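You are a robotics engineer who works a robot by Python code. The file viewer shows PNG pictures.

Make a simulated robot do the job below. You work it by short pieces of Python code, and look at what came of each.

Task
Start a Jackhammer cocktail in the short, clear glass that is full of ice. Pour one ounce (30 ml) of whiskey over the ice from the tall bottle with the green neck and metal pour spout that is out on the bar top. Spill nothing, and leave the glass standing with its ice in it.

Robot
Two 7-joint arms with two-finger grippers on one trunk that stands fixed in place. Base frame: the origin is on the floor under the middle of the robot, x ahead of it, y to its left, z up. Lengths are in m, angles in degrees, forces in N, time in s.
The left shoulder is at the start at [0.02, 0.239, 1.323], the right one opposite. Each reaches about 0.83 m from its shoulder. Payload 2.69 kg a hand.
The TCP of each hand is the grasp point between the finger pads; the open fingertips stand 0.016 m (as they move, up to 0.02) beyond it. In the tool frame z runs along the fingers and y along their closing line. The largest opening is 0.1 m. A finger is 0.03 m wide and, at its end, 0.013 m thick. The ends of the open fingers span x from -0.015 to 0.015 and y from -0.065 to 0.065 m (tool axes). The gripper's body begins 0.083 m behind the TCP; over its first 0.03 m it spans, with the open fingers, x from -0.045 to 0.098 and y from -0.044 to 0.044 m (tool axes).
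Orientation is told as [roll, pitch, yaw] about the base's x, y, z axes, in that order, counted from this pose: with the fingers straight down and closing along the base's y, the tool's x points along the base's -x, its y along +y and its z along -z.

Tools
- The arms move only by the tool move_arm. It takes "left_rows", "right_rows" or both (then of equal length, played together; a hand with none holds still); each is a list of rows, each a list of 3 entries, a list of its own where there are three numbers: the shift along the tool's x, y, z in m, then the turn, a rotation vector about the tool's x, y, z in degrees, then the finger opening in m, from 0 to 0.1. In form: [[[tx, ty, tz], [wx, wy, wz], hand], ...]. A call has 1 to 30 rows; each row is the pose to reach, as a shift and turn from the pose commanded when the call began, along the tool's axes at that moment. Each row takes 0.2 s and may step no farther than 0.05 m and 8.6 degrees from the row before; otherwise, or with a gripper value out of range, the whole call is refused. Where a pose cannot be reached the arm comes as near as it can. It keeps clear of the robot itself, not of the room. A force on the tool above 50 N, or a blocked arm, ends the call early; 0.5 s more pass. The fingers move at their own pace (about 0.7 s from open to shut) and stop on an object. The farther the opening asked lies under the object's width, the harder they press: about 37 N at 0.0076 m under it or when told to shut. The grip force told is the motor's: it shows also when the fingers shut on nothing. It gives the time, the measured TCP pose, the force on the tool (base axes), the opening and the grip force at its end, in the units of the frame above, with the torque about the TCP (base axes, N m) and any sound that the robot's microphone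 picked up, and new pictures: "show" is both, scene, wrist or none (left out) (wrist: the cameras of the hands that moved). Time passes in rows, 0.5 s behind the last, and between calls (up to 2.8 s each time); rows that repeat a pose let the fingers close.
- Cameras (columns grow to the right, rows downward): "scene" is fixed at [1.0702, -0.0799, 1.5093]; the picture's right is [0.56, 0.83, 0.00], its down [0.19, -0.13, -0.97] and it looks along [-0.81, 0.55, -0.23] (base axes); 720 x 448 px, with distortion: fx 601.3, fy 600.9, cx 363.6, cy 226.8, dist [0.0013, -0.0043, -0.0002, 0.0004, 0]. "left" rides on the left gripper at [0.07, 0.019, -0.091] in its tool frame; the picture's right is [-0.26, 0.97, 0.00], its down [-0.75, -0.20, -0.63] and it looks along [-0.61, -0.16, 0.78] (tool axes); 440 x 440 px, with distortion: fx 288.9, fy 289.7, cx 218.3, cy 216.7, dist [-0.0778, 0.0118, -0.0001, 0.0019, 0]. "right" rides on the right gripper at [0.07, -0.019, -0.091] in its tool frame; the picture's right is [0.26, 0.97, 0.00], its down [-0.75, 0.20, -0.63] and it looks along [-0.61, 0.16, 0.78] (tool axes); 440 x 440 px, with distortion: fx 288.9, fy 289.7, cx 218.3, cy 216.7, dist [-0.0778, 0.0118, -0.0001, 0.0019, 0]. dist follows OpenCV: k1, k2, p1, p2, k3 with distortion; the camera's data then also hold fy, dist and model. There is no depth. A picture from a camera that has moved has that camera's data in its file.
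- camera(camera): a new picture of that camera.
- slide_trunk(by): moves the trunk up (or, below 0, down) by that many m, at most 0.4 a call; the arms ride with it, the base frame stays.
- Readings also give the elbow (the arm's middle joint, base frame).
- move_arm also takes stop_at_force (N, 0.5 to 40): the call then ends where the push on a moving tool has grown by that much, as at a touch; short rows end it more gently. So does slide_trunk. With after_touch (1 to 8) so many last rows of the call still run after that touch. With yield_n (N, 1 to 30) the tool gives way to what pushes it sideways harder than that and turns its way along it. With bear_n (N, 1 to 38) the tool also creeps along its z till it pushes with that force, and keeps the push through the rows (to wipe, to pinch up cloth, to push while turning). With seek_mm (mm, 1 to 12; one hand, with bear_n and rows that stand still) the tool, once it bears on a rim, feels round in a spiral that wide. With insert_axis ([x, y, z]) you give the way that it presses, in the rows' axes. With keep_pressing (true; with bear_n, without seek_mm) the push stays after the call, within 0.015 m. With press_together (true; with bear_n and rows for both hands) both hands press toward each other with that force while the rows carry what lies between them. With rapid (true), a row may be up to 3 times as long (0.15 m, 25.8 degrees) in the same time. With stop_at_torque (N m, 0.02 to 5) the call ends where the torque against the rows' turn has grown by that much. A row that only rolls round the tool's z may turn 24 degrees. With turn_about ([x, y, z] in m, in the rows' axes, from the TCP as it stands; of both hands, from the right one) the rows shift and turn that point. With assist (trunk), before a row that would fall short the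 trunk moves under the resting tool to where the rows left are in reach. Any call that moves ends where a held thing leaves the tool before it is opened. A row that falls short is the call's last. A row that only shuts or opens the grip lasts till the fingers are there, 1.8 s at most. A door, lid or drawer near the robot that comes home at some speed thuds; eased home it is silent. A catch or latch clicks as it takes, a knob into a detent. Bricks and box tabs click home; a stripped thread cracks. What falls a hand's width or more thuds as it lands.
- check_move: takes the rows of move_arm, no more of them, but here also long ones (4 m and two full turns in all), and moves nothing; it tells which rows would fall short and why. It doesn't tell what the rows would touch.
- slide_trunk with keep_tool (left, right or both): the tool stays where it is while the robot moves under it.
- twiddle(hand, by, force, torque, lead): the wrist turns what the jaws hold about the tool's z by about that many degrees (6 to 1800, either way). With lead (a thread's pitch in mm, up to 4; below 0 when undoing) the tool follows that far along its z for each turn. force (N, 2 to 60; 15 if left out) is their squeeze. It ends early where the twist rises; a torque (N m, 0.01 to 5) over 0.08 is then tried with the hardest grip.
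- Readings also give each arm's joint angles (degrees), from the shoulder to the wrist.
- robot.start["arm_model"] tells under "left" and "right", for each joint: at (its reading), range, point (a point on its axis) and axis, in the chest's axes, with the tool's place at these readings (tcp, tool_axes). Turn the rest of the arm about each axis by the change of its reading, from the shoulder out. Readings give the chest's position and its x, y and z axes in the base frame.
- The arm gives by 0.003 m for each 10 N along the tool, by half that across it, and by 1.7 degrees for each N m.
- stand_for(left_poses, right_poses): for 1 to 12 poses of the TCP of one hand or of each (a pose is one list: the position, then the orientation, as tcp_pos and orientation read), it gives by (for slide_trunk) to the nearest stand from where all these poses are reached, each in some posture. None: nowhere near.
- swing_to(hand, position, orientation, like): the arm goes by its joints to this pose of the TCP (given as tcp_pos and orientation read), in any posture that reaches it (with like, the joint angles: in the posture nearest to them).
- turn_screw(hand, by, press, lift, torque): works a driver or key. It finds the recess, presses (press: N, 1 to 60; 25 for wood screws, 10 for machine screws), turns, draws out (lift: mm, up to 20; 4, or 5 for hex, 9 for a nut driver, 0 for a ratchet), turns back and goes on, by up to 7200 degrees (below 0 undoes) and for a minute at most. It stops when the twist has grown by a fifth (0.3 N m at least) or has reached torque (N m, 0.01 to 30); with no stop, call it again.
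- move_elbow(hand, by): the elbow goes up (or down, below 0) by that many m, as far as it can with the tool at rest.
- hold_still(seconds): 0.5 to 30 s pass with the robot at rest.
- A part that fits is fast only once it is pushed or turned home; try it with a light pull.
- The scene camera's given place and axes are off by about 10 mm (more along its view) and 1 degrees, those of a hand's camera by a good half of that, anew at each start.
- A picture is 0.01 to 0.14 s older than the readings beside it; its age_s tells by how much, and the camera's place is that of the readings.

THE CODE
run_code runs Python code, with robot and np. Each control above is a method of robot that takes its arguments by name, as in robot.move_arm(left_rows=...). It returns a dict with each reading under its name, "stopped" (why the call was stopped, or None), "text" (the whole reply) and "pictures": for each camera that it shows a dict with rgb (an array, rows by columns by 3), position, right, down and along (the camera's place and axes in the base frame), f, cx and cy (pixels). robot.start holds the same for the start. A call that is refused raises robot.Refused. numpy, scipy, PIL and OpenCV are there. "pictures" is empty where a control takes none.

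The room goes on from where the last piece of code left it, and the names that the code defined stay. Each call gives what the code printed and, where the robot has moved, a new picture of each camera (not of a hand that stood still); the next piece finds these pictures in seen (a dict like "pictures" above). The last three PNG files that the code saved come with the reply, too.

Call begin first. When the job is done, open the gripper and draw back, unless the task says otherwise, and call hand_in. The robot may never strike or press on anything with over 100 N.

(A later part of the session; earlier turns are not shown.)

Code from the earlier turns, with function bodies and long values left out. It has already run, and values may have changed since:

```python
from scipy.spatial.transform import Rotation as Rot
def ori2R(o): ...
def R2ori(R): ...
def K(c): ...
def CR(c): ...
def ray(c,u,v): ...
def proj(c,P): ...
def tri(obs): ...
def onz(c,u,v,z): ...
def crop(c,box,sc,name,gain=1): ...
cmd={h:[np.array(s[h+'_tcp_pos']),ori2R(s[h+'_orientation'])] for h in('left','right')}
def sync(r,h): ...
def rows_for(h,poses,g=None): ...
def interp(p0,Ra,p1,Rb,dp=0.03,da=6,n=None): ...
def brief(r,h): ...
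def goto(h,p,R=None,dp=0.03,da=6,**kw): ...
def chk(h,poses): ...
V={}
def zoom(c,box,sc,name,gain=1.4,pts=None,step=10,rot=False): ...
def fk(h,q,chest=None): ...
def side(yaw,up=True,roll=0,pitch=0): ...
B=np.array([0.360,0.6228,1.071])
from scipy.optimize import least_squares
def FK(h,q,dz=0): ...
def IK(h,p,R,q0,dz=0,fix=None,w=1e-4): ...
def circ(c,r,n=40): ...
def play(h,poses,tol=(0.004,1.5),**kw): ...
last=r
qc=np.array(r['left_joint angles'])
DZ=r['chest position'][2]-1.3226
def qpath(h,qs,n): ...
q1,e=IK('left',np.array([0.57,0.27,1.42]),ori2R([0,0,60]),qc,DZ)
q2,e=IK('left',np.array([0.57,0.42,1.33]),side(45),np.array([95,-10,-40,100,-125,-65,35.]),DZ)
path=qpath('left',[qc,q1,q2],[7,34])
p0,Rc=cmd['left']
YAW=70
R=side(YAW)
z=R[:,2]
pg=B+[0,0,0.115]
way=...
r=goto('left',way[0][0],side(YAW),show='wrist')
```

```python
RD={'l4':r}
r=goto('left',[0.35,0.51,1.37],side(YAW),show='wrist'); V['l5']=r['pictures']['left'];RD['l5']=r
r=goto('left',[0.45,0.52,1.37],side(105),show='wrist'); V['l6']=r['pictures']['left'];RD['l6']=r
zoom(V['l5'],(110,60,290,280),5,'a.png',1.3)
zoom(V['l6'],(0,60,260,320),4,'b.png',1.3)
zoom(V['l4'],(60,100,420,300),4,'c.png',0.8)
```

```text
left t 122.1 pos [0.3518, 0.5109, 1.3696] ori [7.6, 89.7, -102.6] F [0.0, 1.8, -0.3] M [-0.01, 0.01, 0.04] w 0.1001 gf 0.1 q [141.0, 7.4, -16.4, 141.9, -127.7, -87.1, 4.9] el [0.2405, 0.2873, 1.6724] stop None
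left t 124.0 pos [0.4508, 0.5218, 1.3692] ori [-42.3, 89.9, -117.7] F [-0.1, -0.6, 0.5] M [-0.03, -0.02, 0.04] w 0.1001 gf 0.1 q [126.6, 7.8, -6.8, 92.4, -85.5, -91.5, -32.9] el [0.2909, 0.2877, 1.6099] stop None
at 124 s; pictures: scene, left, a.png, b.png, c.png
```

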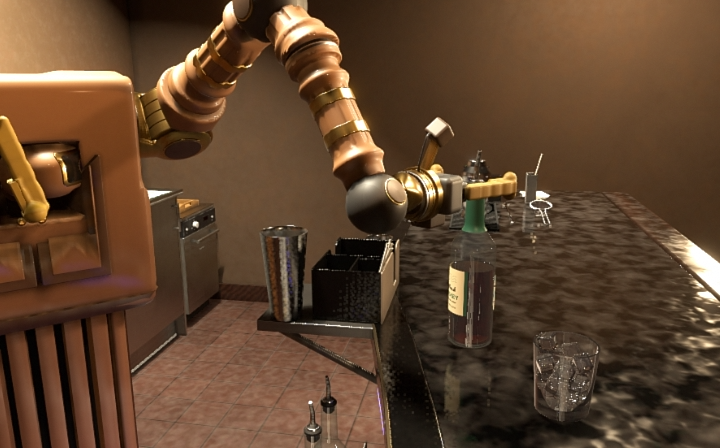

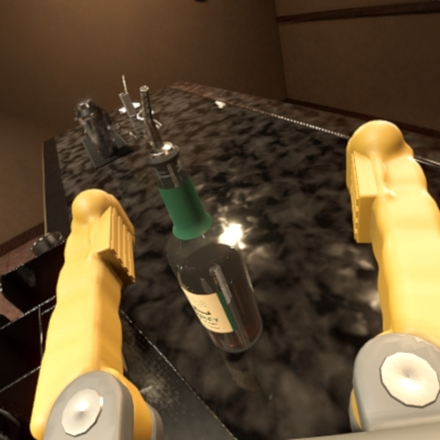

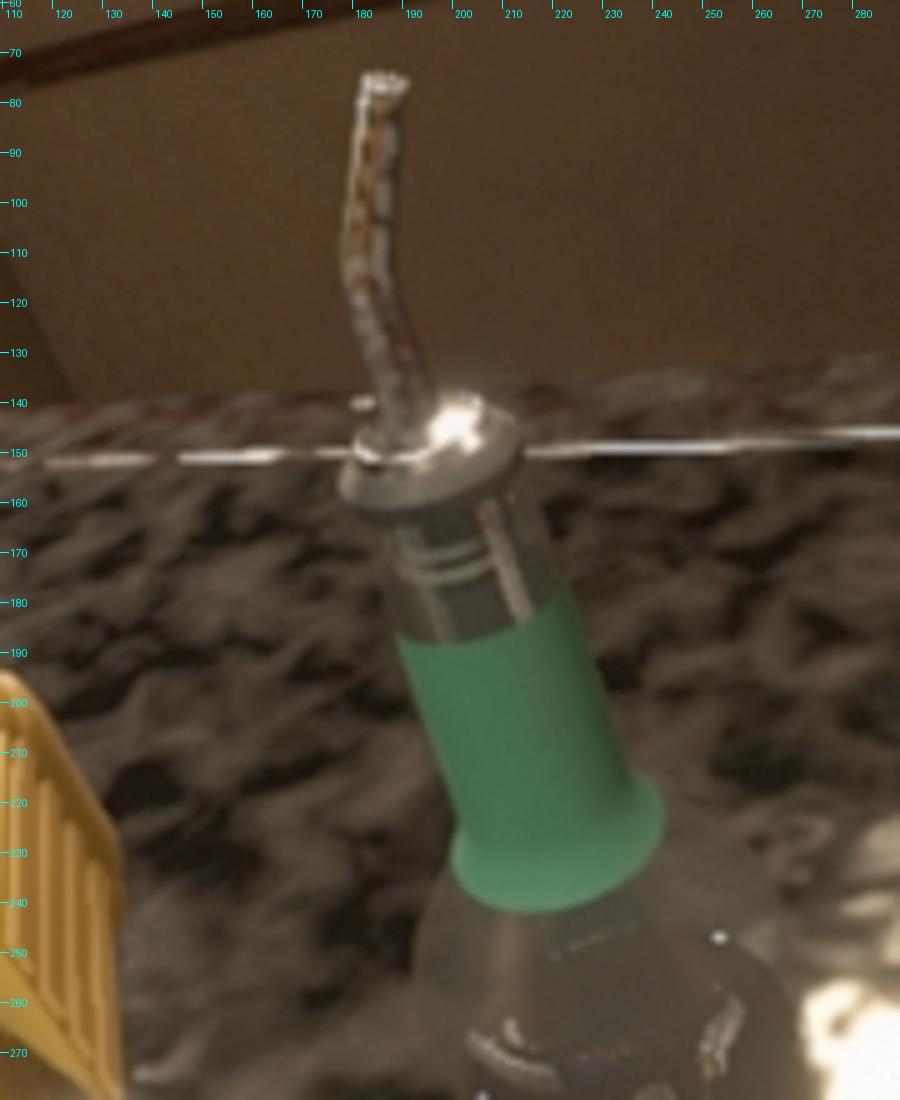

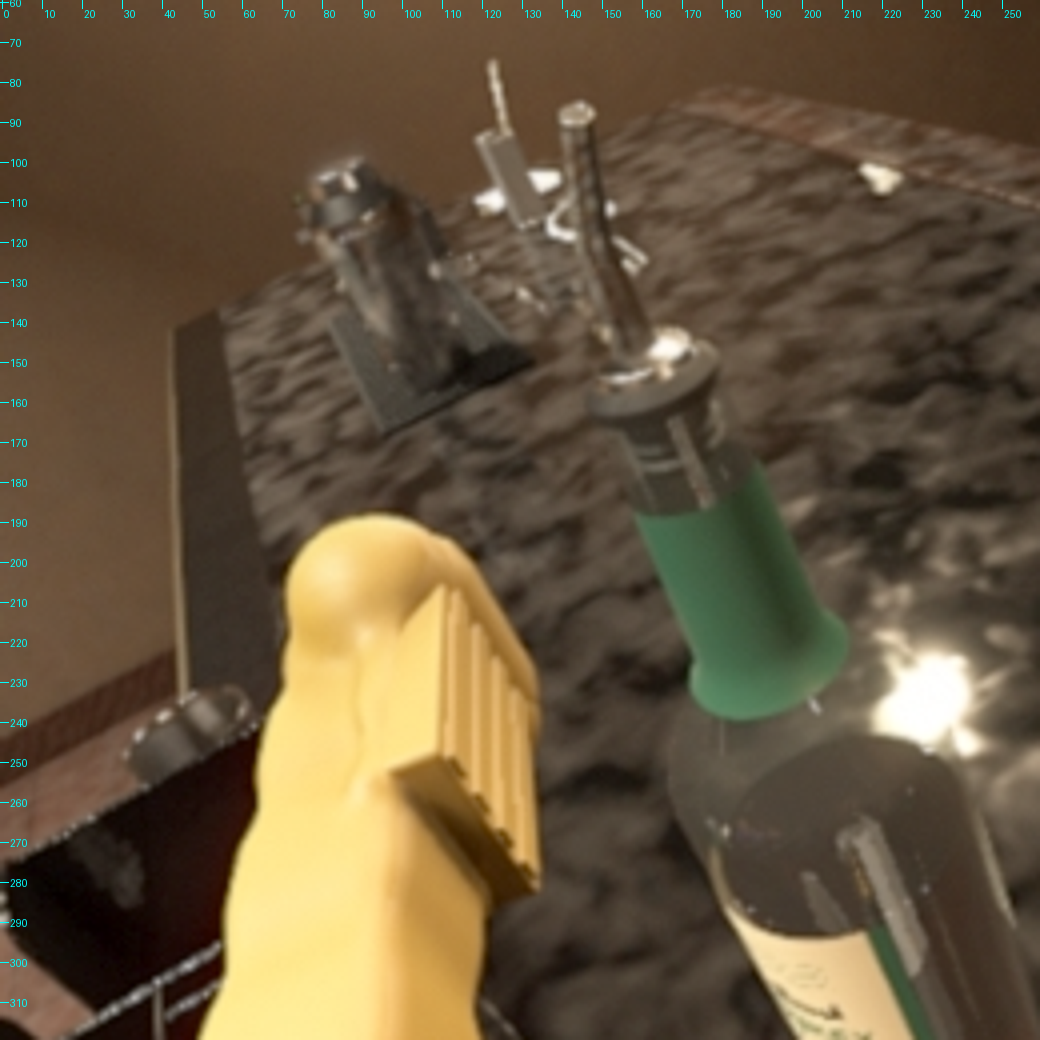

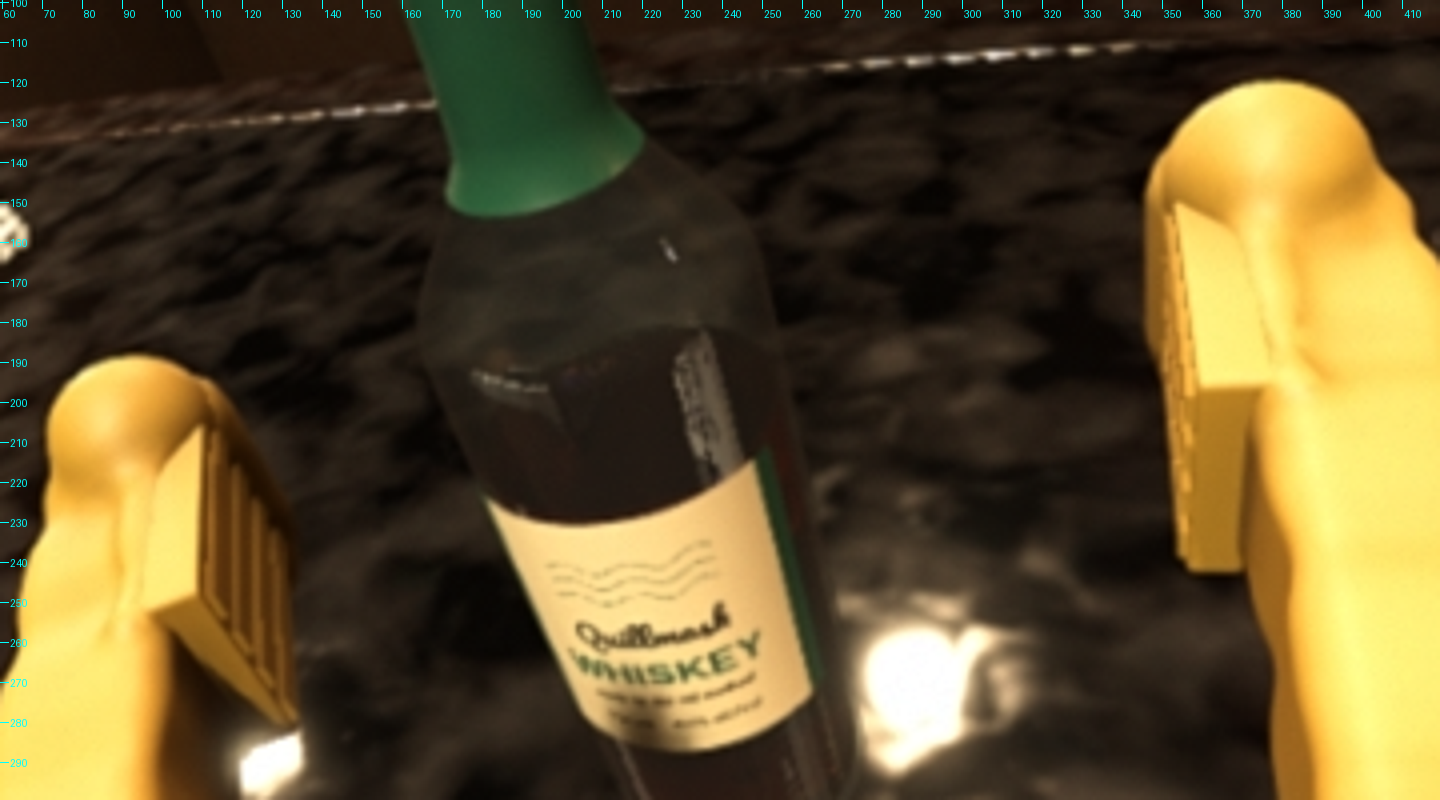

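```python
def corr(c,x):
    d=dict(c); Rm=CR(c); R2=Rm@Rot.from_rotvec(x[3:6]).as_matrix()
    d['position']=np.array(c['position'])+Rm@x[:3]; d['right'],d['down'],d['along']=R2.T; return d
obs={'tip':[('s1',479.5,150),('l2',198.6,247.8),('l5',186.3,76),('l6',143.5,87.8)],
'collar':[('s1',475.8,182),('l2',203.2,209.5),('l4',160,31),('l5',195.7,152),('l6',162.7,155.5)],
'gb':[('s1',474,229),('l2',198.2,160.5),('l4',195.5,141.3),('l5',221,226.5),('l6',191.7,225)],
'rim':[('s1',566,344),('l1',224.2,223.5),('l2',27,90),('l3',217.8,178.3)],
'straw':[('s1',541.5,153.5),('l2',351.5,284),('l6',122.3,74.5)],
'mat':[('s1',498.5,229.5),('l6',133,149.5)],
'mat2':[('s1',449,228),('l6',95,168.5)],
}
names=list(obs)
X0=np.array([tri([(V[k],u,v) for k,u,v in obs[n]])[0] for n in names])
r5=RD['l5'];T5=np.array(r5['left_tcp_pos']);R5=ori2R(r5['left_orientation'])
print('cam in tool',R5.T@(V['l5']['position']-T5), R5.T@CR(V['l5']))
pairs=[((110,205.5),(353,150)),((108,248.5),(358.5,196.5)),((133.5,281.5),(356,242))]
def res(x):
    xl,xs=x[:6],x[6:12];X=x[12:12+3*len(names)].reshape(-1,3);F=x[12+3*len(names):].reshape(-1,2)
    e=[]
    for n,P in zip(names,X):
        for k,u,v in obs[n]:
            c=corr(V[k],xs if k[0]=='s' else xl); e+=list((proj(c,P)[0]-[u,v])/0.8)
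    c=corr(V['l5'],xl)
    for (a,b),f in zip(pairs,F):
        for uv,sg in((a,-1),(b,1)):
            e+=list((proj(c,T5+R5@np.array([f[0],sg*0.0505,f[1]]))[0]-uv)/2.)
    e+=list((X[1,:2]-X[2,:2])/0.0005)
    e+=list(xl[:3]/0.004)+list(xl[3:]/0.008)+list(xs[:3]/0.008)+list(xs[3:]/0.014)
    return np.array(e)
sol=least_squares(res,np.r_[np.zeros(12),X0.ravel(),[0.012,0.012,0.012,-0.012,-0.012,-0.012]],x_scale=0.01)
x=sol.x;XL=x[:6];XS=x[6:12];print(XL,XS,np.sqrt((sol.fun**2).mean()))
PT=dict(zip(names,x[12:12+3*len(names)].reshape(-1,3)));print(PT);print(x[-6:]);print(sol.fun.round(1))
d=PT['tip']-PT['collar'];print(d,np.degrees(np.arctan2(d[1],d[0])))
```

```text
cam in tool [ 0.0699  0.02   -0.0898] [[-0.2579 -0.7498 -0.6093]
 [ 0.9662 -0.2017 -0.1607]
 [-0.0022 -0.6302  0.7765]]
[-0.0051  0.0018 -0.0033  0.0007  0.0017 -0.0028] [-0.0009  0.003   0.0009  0.0008  0.0026  0.0054] 0.624260296644464
{'tip': array([0.3738, 0.6185, 1.4032]), 'collar': array([0.3641, 0.6228, 1.3486]), 'gb': array([0.364 , 0.6229, 1.2698]), 'rim': array([0.6005, 0.5671, 1.1642]), 'straw': array([-0.344 ,  1.6463,  1.2643]), 'mat': array([-0.1451,  1.232 ,  1.0834]), 'mat2': array([-0.2515,  1.1314,  1.0811])}
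[ 0.0125  0.0056  0.0011 -0.0086 -0.023  -0.0079]
[ 0.1 -0.3  0.   0.5 -0.6 -1.5  0.5  2.1  0.1  0.4 -0.1 -0.5  0.2  0.1 -0.7 -0.7 -0.2  0.2  0.  -0.1  0.7 -0.2  0.6 -0.5 -0.5 -0.1  0.4  0.6 -0.2
  0.1 -0.6 -0.  -0.4 -0.5  0.7  0.4 -0.2 -0.   0.2  0.   0.4 -0.1  0.1 -0.1 -0.1  0.1  0.1 -0.  -0.1  0.1 -1.8  0.2 -2.5  0.6  0.8 -0.6  1.4  0.1
  0.6 -0.   0.9 -0.2  0.2 -0.1 -1.3  0.4 -0.8  0.1  0.2 -0.3 -0.1  0.4  0.1  0.1  0.2  0.4]
[ 0.0098 -0.0043  0.0546] -23.924465317106574
at 124 s; pictures: none, as the robot has not moved
```

```python
B=np.array([0.364,0.6229,1.070]);G=PT['rim'].copy();TIP0=PT['tip'].copy()
YAW=67;R=side(YAW);z=R[:,2];pg=B+[0,0,0.112]+0.001*z
r=goto('left',pg-0.11*z+[0.02,0,0.10],R)
r=goto('left',pg-0.09*z+[0,0,0.04],R,show='both')
c=corr(r['pictures']['left'],XL);V['l7']=r['pictures']['left']
zoom(c,(0,0,440,440),2.5,'a.png',1.4,step=20,pts=np.r_[circ(B,0.037),circ(B+[0,0,0.14],0.037),circ(B+[0,0,0.2],0.02,20)])
```

```text
left t 126.0 pos [0.3435, 0.5249, 1.2812] ori [6.8, 89.9, -106.7] F [0.6, -0.1, -0.8] M [0.0, -0.01, 0.01] w 0.1001 gf 0.1 q [119.6, 8.6, -18.0, 136.5, -131.1, -92.4, 20.8] el [0.3073, 0.2946, 1.5754] stop None
left t 127.1 pos [0.3318, 0.5421, 1.2207] ori [149.6, 90.0, 36.3] F [-0.7, -0.2, 0.5] M [0.04, -0.01, 0.0] w 0.1001 gf 0.0 q [107.2, 12.6, -17.3, 129.1, -131.7, -95.3, 25.7] el [0.3264, 0.3162, 1.5081] stop None
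at 127 s; pictures: scene, left, a.png
```

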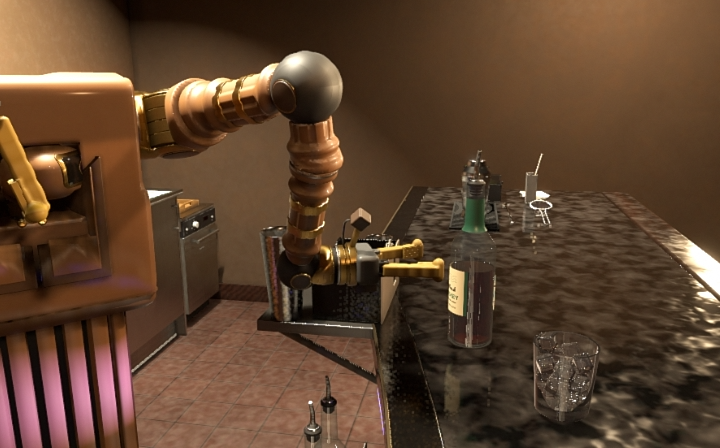

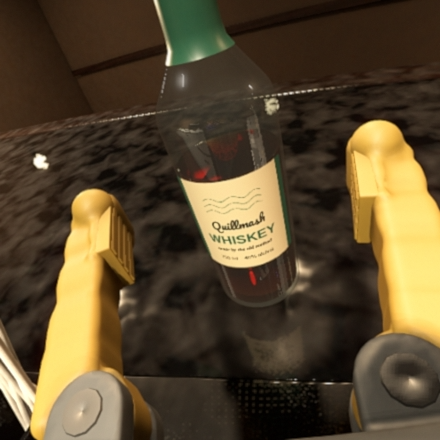

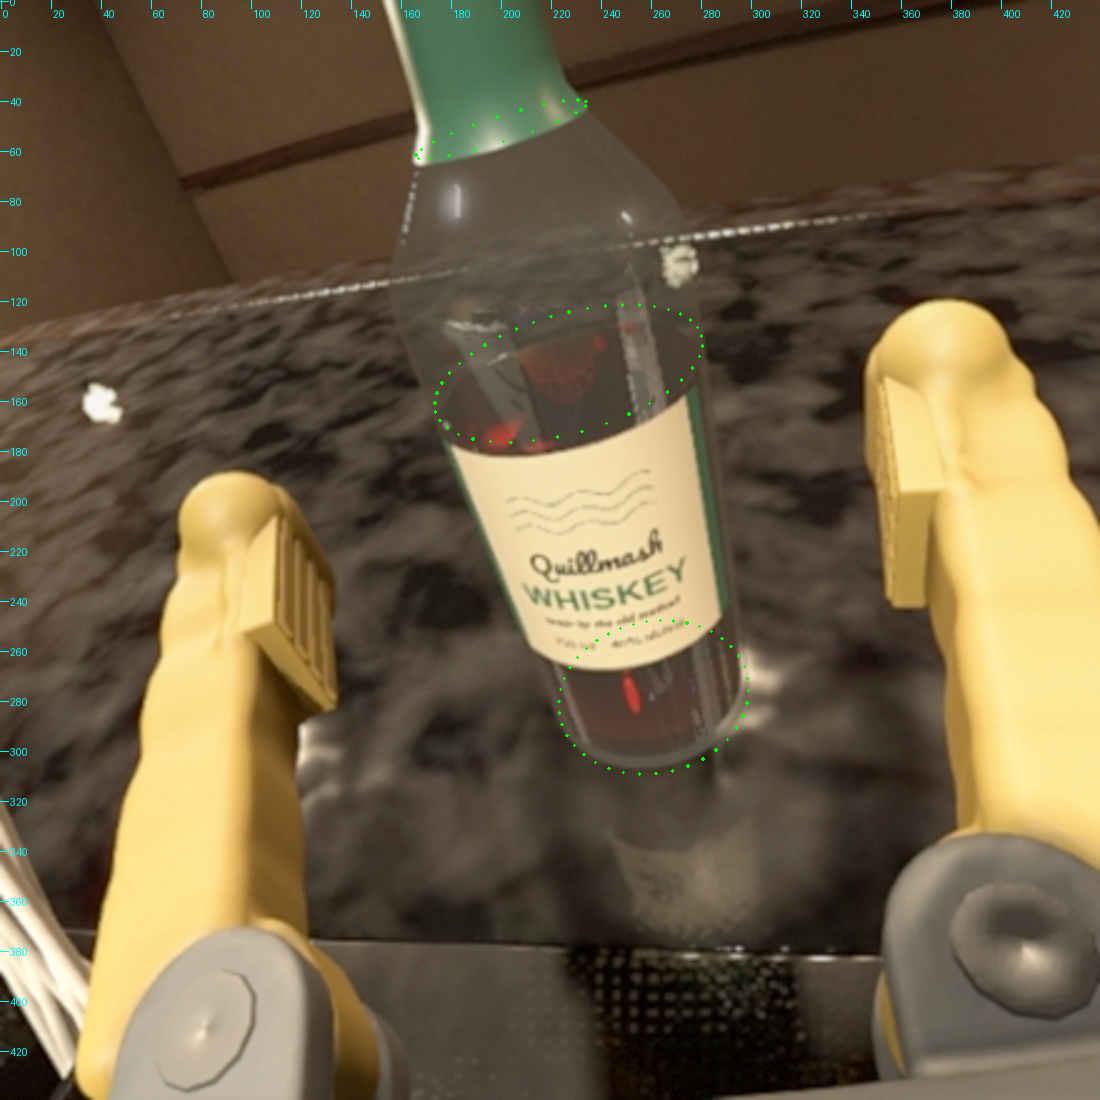

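```python
cl=lambda k:corr(V[k],XL)
for a in [(316,107),(310,104),(302,96)]:
    for b in [(17,309),(34,310)]:
        p,e=tri([(cl('l2'),*a),(cl('l4'),*b)]); print(p,np.round(e,4),'tool',R.T@(p-pg))
def settle(h,p,R=None,**kw):
    # correct the command so that the measured TCP reaches p
    m=np.array(last[h+'_tcp_pos']); return goto(h,cmd[h][0]+(np.array(p)-m),R,**kw)
bias=np.array(r['left_tcp_pos'])-cmd['left'][0]
r=goto('left',pg-0.05*z-bias+[0,0,0.01],R,dp=0.015,stop_at_force=6)
r=goto('left',pg-bias,R,dp=0.012,stop_at_force=6,show='both')
print(pg)
```

```text
[0.1951 0.5752 1.2263] [0. 0.] tool [ 0.0443 -0.1368 -0.1109]
[0.1695 0.6181 1.1818] [0.0015 0.0015] tool [-0.0002 -0.1772 -0.0814]
[0.2177 0.5483 1.2486] [0.0009 0.0009] tool [ 0.0666 -0.1055 -0.1269]
[0.1992 0.5805 1.2144] [0.0002 0.0002] tool [ 0.0324 -0.1351 -0.1044]
[0.2472 0.5105 1.2778] [0.0003 0.0003] tool [ 0.0958 -0.0636 -0.1501]
[0.2367 0.5299 1.2564] [0.0006 0.0006] tool [ 0.0744 -0.0808 -0.1363]
left t 129.5 pos [0.3437, 0.5783, 1.1934] ori [0.6, 89.8, -112.8] F [-0.2, 1.0, 0.4] M [0.02, 0.03, -0.01] w 0.1001 gf 0.1 q [102.3, 15.2, -19.6, 120.1, -134.7, -91.0, 24.6] el [0.3299, 0.3362, 1.4811] stop None
left t 132.3 pos [0.3642, 0.6238, 1.1839] ori [17.0, 89.8, -96.5] F [0.0, -0.1, 0.4] M [-0.02, 0.02, 0.0] w 0.1001 gf 0.2 q [100.5, 18.9, -22.9, 110.7, -138.8, -84.8, 21.8] el [0.3209, 0.353, 1.4687] stop None
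[0.3644 0.6238 1.182 ]
at 132 s; pictures: scene, left
```

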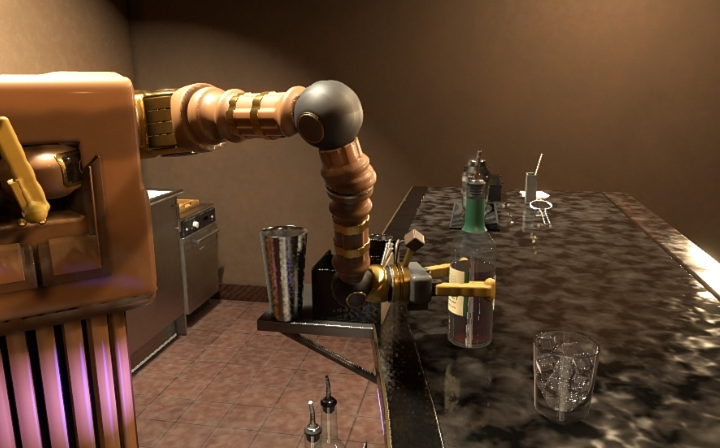

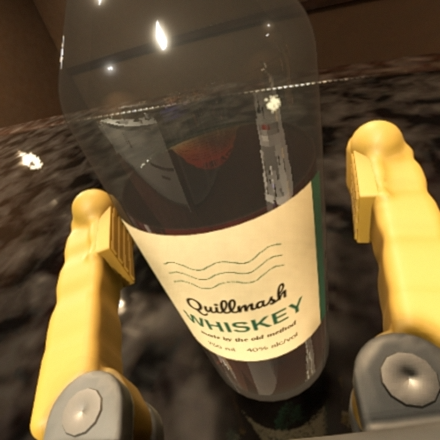

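```python
sync(r,'right')
for p,o in [([0.53,0.27,1.25],[0,-45,80]),([0.52,0.24,1.25],[0,-45,80]),([0.50,0.24,1.25],[0,-45,75])]:
    pa=interp(*cmd['right'],np.array(p),ori2R(o),0.03,6)
    print(p,end=' ');chk('right',pa)
    q,e=IK('right',np.array(p),ori2R(o),np.array(r['right_joint angles']),DZ);print(q,e)
```

```text
[0.53, 0.27, 1.25] every row is in reach
[ 99.625  -18.8945  59.9387  48.7747 -33.5185 -31.8897 -37.0912] 0.00012722070915379349
[0.52, 0.24, 1.25] every row is in reach
[102.215  -11.7276  60.8403  61.5923 -39.531  -27.2261 -31.6182] 0.00010672815920925494
[0.5, 0.24, 1.25] every row is in reach
[108.0556 -12.2739  56.0737  71.0122 -45.9873 -18.4159 -14.7315] 8.28396391729749e-05
at 132 s; pictures: scene
```

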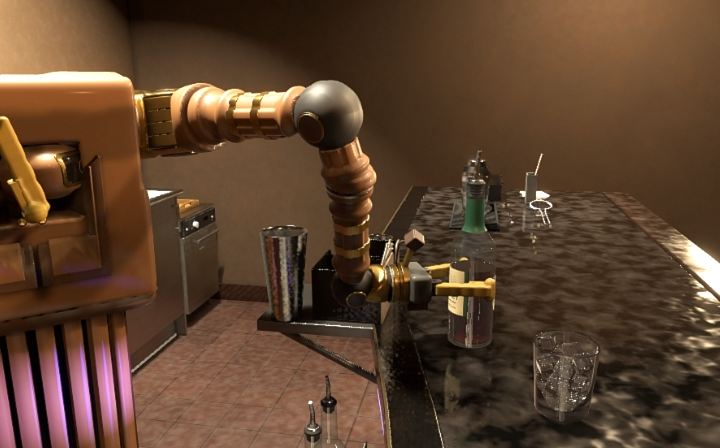

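```python
r=goto('right',[0.53,0.27,1.24],ori2R([0,-45,72]),show='both')
V['r1']=r['pictures']['right']
zoom(V['r1'],(0,0,440,440),2.5,'a.png',1.4,step=20,pts=np.r_[circ(B,0.037),circ(B+[0,0,0.14],0.037),circ(G,0.043,20),[TIP0]])
r=robot.hold_still(seconds=10);last=r;print(r['left_mean force']);brief(r,'left')
```

```text
right t 135.9 pos [0.5296, 0.2695, 1.2382] ori [0.3, -44.9, 72.0] F [-0.3, 0.5, 1.2] M [0.03, -0.03, 0.01] w 0.1002 gf 0.0 q [102.4, -19.5, 55.7, 54.2, -41.0, -23.7, -20.6] el [0.3107, -0.1054, 1.488] stop None
[0.01, -0.02, 0.08]
left t 145.9 pos [0.3642, 0.6239, 1.184] ori [20.7, 89.9, -92.9] F [-0.3, 0.5, 0.2] M [0.02, 0.0, 0.0] w 0.1001 gf 0.0 q [100.5, 18.9, -22.9, 110.7, -138.8, -84.8, 21.9] el [0.3209, 0.353, 1.4687] stop None
at 146 s; pictures: scene, right, left, a.png
```

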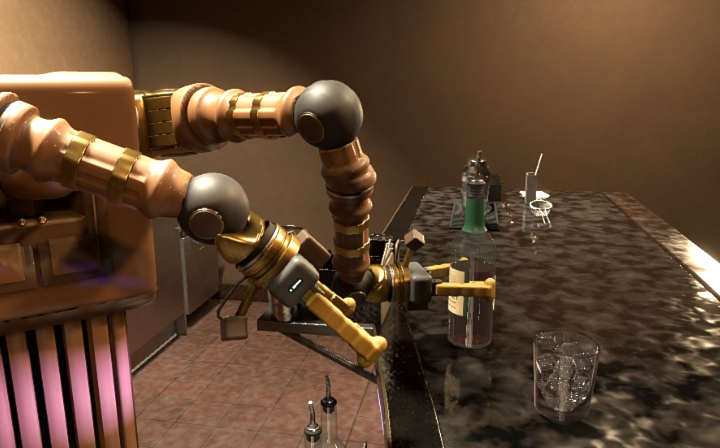

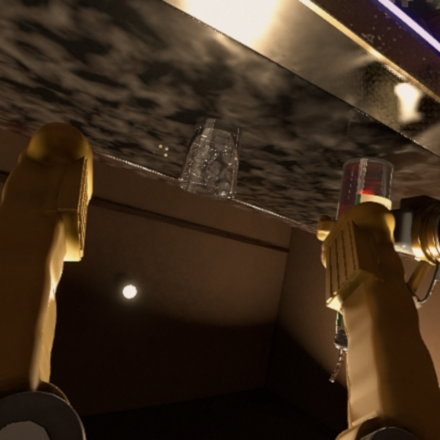

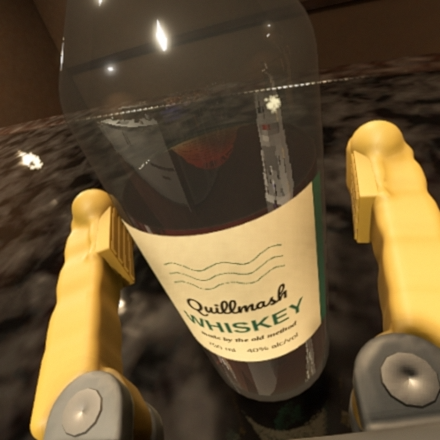

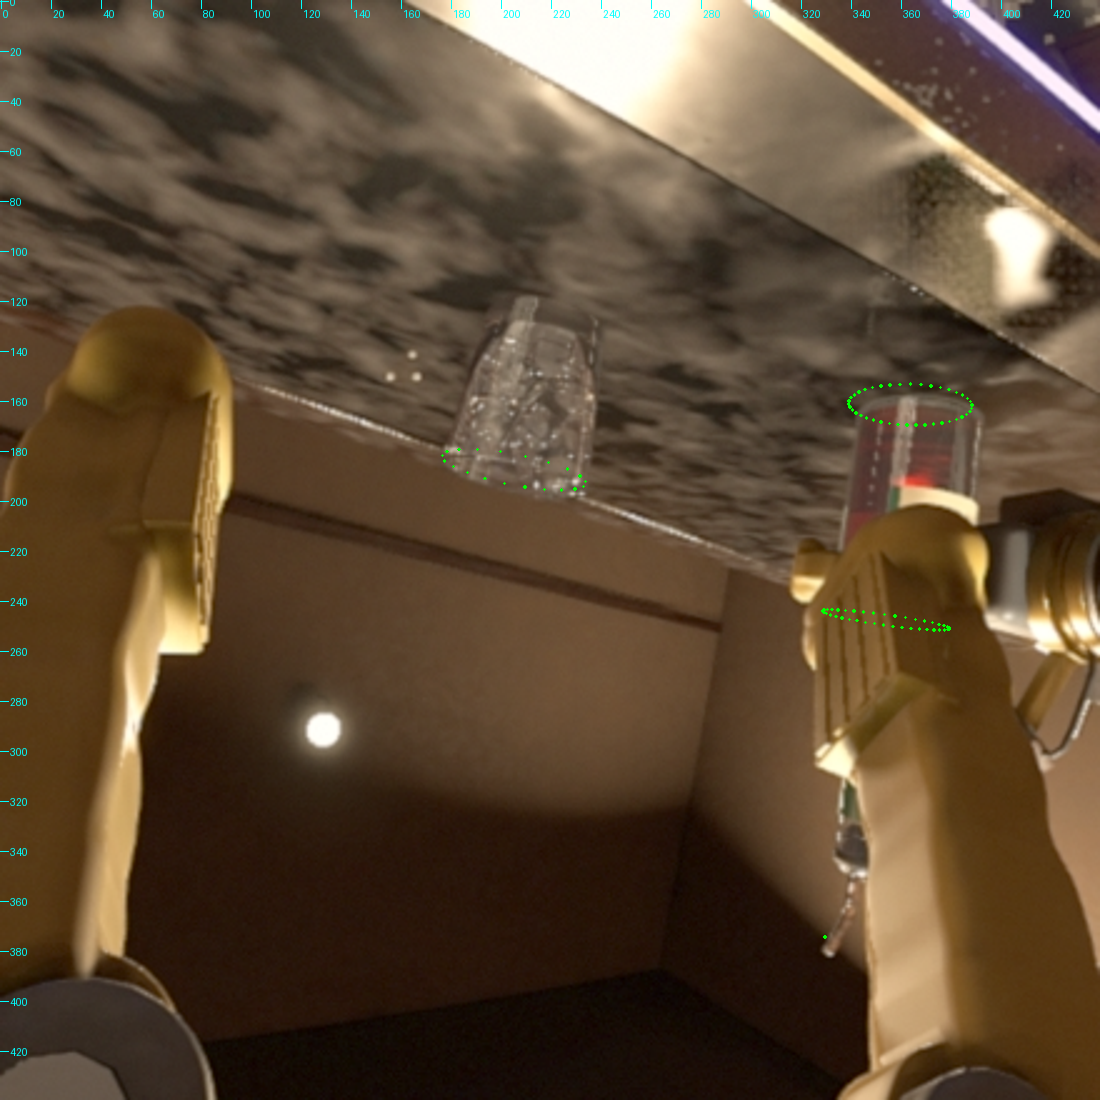

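```python
r=goto('right',[0.52,0.28,1.25],ori2R([0,-45,88]),show='both')
V['r2']=r['pictures']['right'];V['s2']=r['pictures']['scene']
L0={k:[robot.camera(camera=k)['pictures'][k] for i in range(4)] for k in('scene','right','left')}
def avg(cs): d=dict(cs[0]); d['rgb']=np.mean([c['rgb'] for c in cs],0); return d
A0={k:avg(v) for k,v in L0.items()}
zoom(A0['right'],(240,130,340,380),5,'a.png',1.6)
zoom(A0['scene'],(435,230,515,355),9,'b.png',1.6)
p0,Rc=cmd['left']
for g in (0.088,0.080):
    r=play('left',[(p0,Rc)]*2,g=g)
r=play('left',[(p0,Rc)]*3,g=0.074)
r=play('left',[(p0,Rc)]*3,g=0.055,show='both')
```

```text
right t 147.2 pos [0.5214, 0.2791, 1.2471] ori [0.6, -44.7, 85.4] F [-1.1, 0.1, -0.2] M [0.03, 0.03, -0.05] w 0.1002 gf 0.0 q [86.1, -18.5, 86.2, 41.7, -66.2, -46.2, -36.3] el [0.3153, -0.1087, 1.426] stop None
DEVIATION 0.0033436506994599983 2.2382047077667435
left t 148.4 pos [0.3641, 0.6241, 1.184] ori [5.5, 89.8, -107.9] F [0.5, -0.6, 0.3] M [0.01, 0.02, 0.01] w 0.0879 gf 0.0 q [99.9, 19.7, -22.1, 110.0, -139.1, -85.3, 21.3] el [0.3205, 0.3597, 1.4713] stop None
left t 149.2 pos [0.3644, 0.6234, 1.1842] ori [-0.1, 89.7, -113.6] F [0.2, 0.0, -0.4] M [-0.05, 0.0, -0.01] w 0.0801 gf 0.1 q [100.0, 19.6, -22.1, 110.1, -139.1, -85.2, 21.3] el [0.3207, 0.3591, 1.4735] stop None
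left t 150.2 pos [0.3621, 0.6237, 1.1838] ori [4.5, 89.7, -108.9] F [-1.6, 1.2, 0.6] M [0.02, 0.0, -0.02] w 0.0762 gf 8.1 q [100.1, 19.7, -22.1, 110.2, -139.1, -85.1, 21.3] el [0.3182, 0.3563, 1.4727] stop None
left t 151.2 pos [0.3621, 0.6237, 1.1838] ori [6.6, 89.6, -106.7] F [-2.7, -0.1, 2.4] M [0.06, -0.02, 0.0] w 0.076 gf 34.6 q [100.1, 19.7, -22.1, 110.1, -139.1, -85.1, 21.3] el [0.3182, 0.3563, 1.4727] stop None
at 151 s; pictures: scene, right, left, a.png, b.png
```

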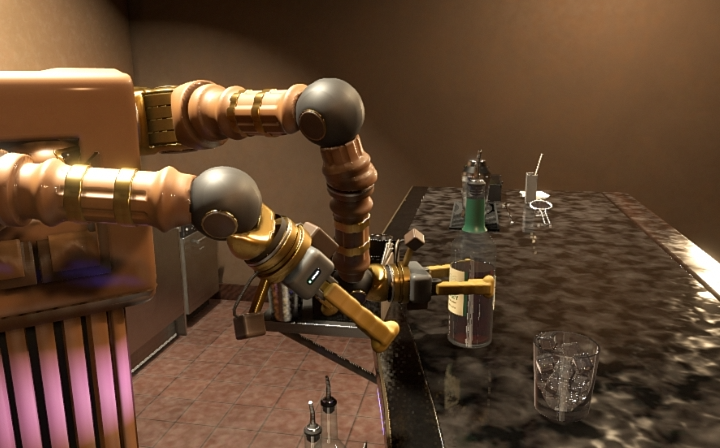

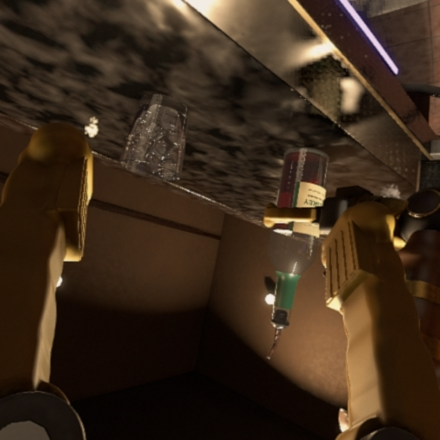

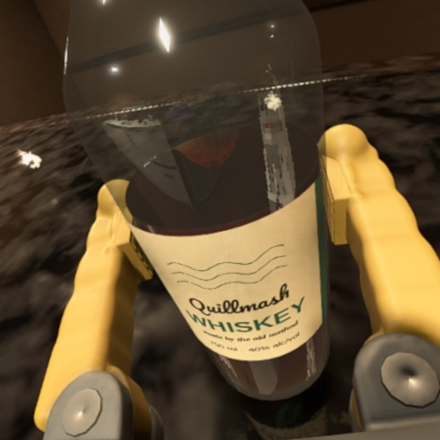

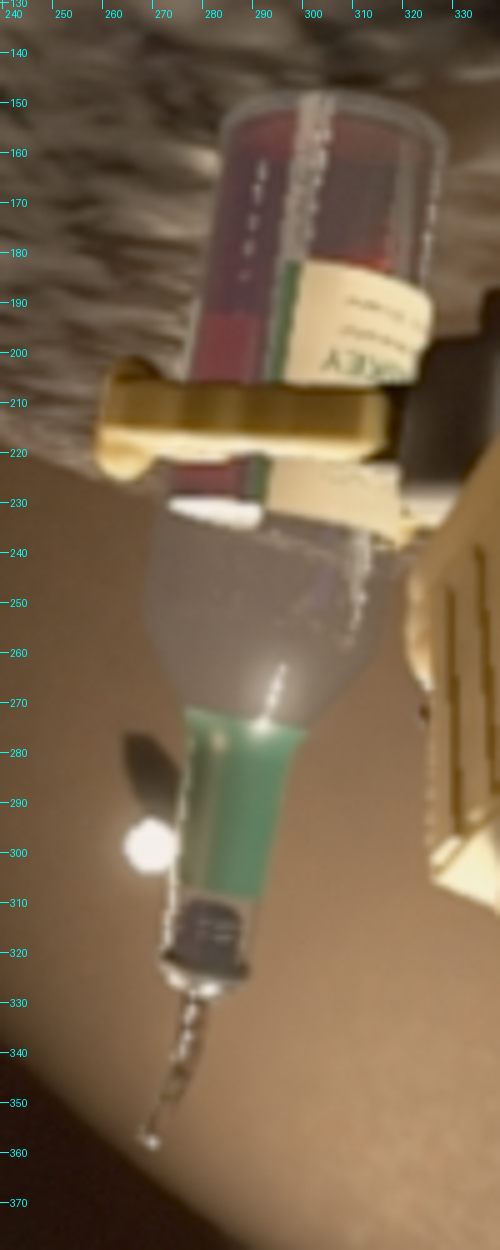

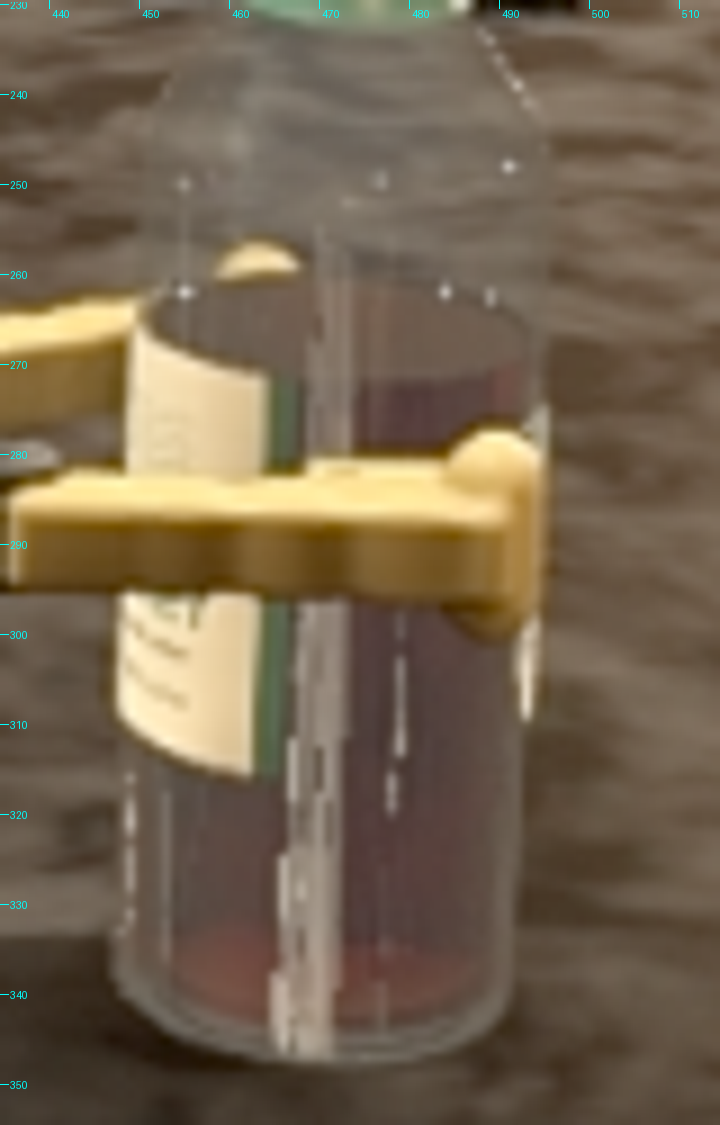

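```python
Tg=np.array(r['left_tcp_pos']);Rg=ori2R(r['left_orientation']);cmd_g=[cmd['left'][0].copy(),cmd['left'][1].copy()]
Vg=r['pictures']['left']
tipT=Rg.T@(TIP0+np.array([-0.001,0,0])-Tg);print('tip in tool',tipT,'base in tool',Rg.T@(B-Tg))
r=goto('left',cmd['left'][0]+[0,0,0.04],dp=0.008,show='both',tol=(0.008,3))
r=robot.hold_still(seconds=2)
W0=[]
for i in range(3):
    r=robot.hold_still(seconds=20);W0.append(r['left_mean force']);print(W0[-1],r['left_moment'])
last=r;brief(r,'left')
W_pose=[cmd['left'][0].copy(),cmd['left'][1].copy()]
A1={k:avg([robot.camera(camera=k)['pictures'][k] for i in range(4)]) for k in('scene','right','left')}
zoom(A1['left'],(60,0,380,320),3,'a.png',1.8,step=20)
```

```text
tip in tool [ 0.2193  0.0121 -0.0021] base in tool [-0.1138  0.002   0.0008]
left t 153.7 pos [0.3648, 0.6231, 1.2226] ori [17.2, 89.8, -96.4] F [0.5, 0.3, -9.4] M [-0.01, 0.0, -0.03] w 0.076 gf 35.3 q [107.1, 17.8, -26.0, 116.1, -140.7, -83.9, 21.6] el [0.3168, 0.3511, 1.5101] stop None
[0.02, 0.01, -9.97] [-0.03, 0.0, 0.0]
[-0.04, -0.03, -9.9] [0.0, -0.02, 0.0]
[-0.04, -0.06, -10.02] [-0.01, 0.0, -0.02]
left t 215.7 pos [0.3648, 0.6229, 1.2226] ori [19.1, 89.6, -94.3] F [0.4, -0.1, -10.3] M [-0.01, 0.0, -0.02] w 0.076 gf 35.2 q [107.1, 17.8, -26.0, 116.1, -140.7, -83.9, 21.6] el [0.3168, 0.3511, 1.5101] stop None
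at 216 s; pictures: scene, left, a.png
```

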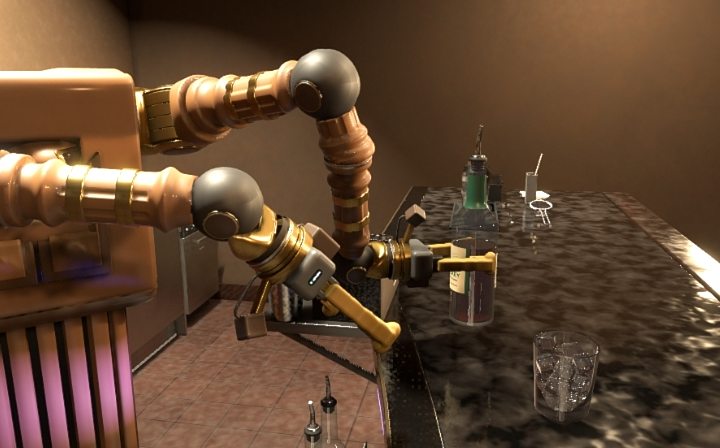

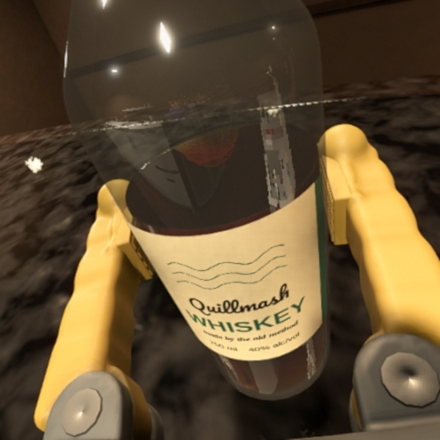

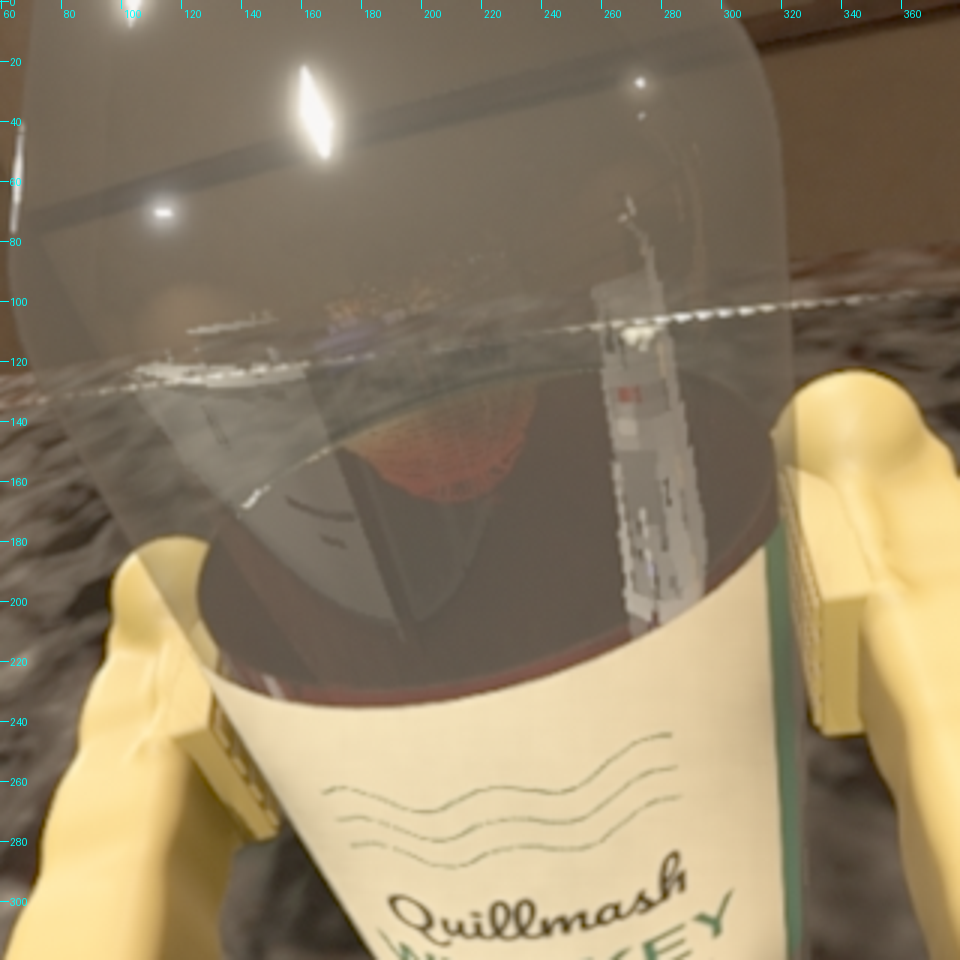

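```python
def fitlevel(c,pts,T,Rt,rfix=None,cfix=None):
    c=corr(c,XL)
    def f(x):
        rr=x[3] if rfix is None else rfix
        P=np.array([onz(c,u,v,T[2]+x[2]) for u,v in pts]); cc=T+Rt@np.array([x[2],x[0],x[1]])
        e=list(np.linalg.norm(P[:,:2]-cc[:2],axis=1)-rr)
        e+=[(x[0]-0.001)*0.5,(x[1]-0.0)*0.5]
        return np.array(e)*1000
    so=least_squares(f,[0,0,0.025,0.035],x_scale=0.001);return so.x,so.fun.round(2)
T1=np.array(last['left_tcp_pos']);R1=ori2R(last['left_orientation'])
pts0=[(125.5,198),(141,168),(165,151),(200,133.5),(240,123.5),(290,124),(316,143),(318.5,165),(180,229),(230,223),(280,207),(140,222)]
print(fitlevel(A1['left'],pts0,T1,R1))
# silhouette of the outer wall gives the axis
c=corr(A1['left'],XL)
for uv in [(80,140),(110,187),(165,290),(325,150),(327,300),(324,100)]:
    o,d=ray(c,*uv); o=R1.T@(o-T1); d=R1.T@d; n=np.array([d[2],-d[1]]);n/=np.linalg.norm(n); print(uv,n,n@o[1:])
dpour=side(YAW)[:,1]
AIM=np.array([G[0],G[1],1.187])-0.013*dpour
def ppose(th):
    Rr=side(YAW,roll=th)
    p=AIM-side(YAW,roll=max(th,70))@tipT
    zmin=np.interp(th,[0,45,80],[1.225,1.225,1.19])
    p[2]=max(zmin,AIM[2]-(Rr@tipT)[2])
    return p,Rr
for th in (0,30,60,72,80,85,90,95,100,110):
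    p,Rr=ppose(th);print(th,p,'tip',p+Rr@tipT,'low',(p+Rr@np.array([-0.114,0.038,0]))[2].round(3))
r=goto('left',*ppose(0),dp=0.01,tol=(0.008,3))
r=play('left',[ppose(t) for t in np.linspace(0,72,19)[1:]],show='both',tol=(0.008,3))
print(ppose(72)[0],np.array(r['left_tcp_pos'])+ori2R(r['left_orientation'])@tipT)
```

```text
(array([ 0.0019, -0.0002,  0.0225,  0.0355]), array([ 0.99,  0.93, -1.03, -0.72, -0.41,  1.02, -0.  ,  0.22, -1.04, -1.14,  0.67,  0.5 ,  0.43, -0.1 ]))
(80, 140) [0.8529 0.5221] -0.03697402020157848
(110, 187) [0.8574 0.5146] -0.036191330126603735
(165, 290) [0.8458 0.5335] -0.03817002851421837
(325, 150) [ 0.9659 -0.2591] 0.03921043335538743
(327, 300) [ 0.9692 -0.2464] 0.03805333965600811
(324, 100) [ 0.9647 -0.2633] 0.03959425726766141
0 [0.3958 0.6563 1.225 ] tip [0.4061 0.6496 1.4443] low 1.111
30 [0.3958 0.6563 1.225 ] tip [0.5056 0.6074 1.4089] low 1.107
60 [0.3958 0.6563 1.21  ] tip [0.5754 0.5778 1.3092] low 1.12
72 [0.3938 0.6571 1.198 ] tip [0.5885 0.5722 1.2543] low 1.127
80 [0.3885 0.6593 1.19  ] tip [0.5885 0.5722 1.2162] low 1.133
85 [0.3872 0.6599 1.19  ] tip [0.5885 0.5722 1.1971] low 1.142
90 [0.3874 0.6598 1.1991] tip [0.5885 0.5722 1.187 ] low 1.161
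95 [0.3891 0.6591 1.2182] tip [0.5885 0.5722 1.187 ] low 1.19
100 [0.3924 0.6577 1.237 ] tip [0.5885 0.5722 1.187 ] low 1.219
110 [0.4034 0.653  1.2734] tip [0.5885 0.5722 1.187 ] low 1.277
left t 217.1 pos [0.3979, 0.6564, 1.2253] ori [18.0, 89.7, -95.5] F [-0.4, 0.3, -10.1] M [0.02, 0.0, 0.0] w 0.076 gf 35.1 q [107.8, 19.7, -27.6, 107.3, -142.2, -76.9, 16.7] el [0.313, 0.3623, 1.5123] stop None
left t 221.2 pos [0.396, 0.6573, 1.1977] ori [-89.8, 18.2, 156.7] F [0.3, -0.1, -9.6] M [-0.06, -0.13, -0.03] w 0.076 gf 35.4 q [93.4, 4.5, -39.9, 104.5, -131.9, -63.5, -39.1] el [0.3433, 0.2849, 1.4344] stop None
[0.3938 0.6571 1.198 ] [0.59   0.5715 1.2547]
at 221 s; pictures: scene, left
```

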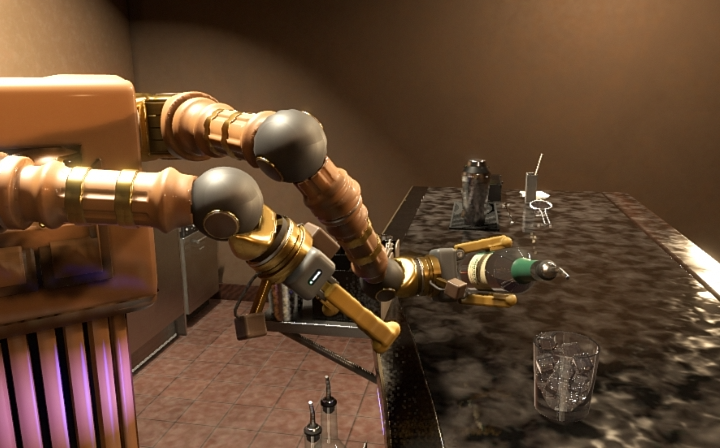

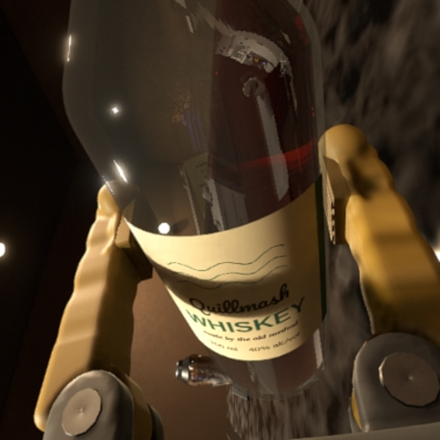

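```python
def tipnow(r): return np.array(r['left_tcp_pos'])+ori2R(r['left_orientation'])@tipT
cr=robot.camera(camera='right')['pictures']['right'];cs=robot.camera(camera='scene')['pictures']['scene']
t=tipnow(r)
vert=np.array([[t[0],t[1],zz] for zz in (t[2],1.22,1.2,1.187,1.164)])
zoom(corr(cs,XS),(490,240,620,430),6,'a.png',1.4,pts=np.r_[circ(G,0.043,24),vert,[G]])
zoom(cr,(100,80,300,280),5,'b.png',1.6,pts=np.r_[circ(G,0.043,24),vert,[G]])
```

```text
at 221 s; pictures: a.png, b.png
```

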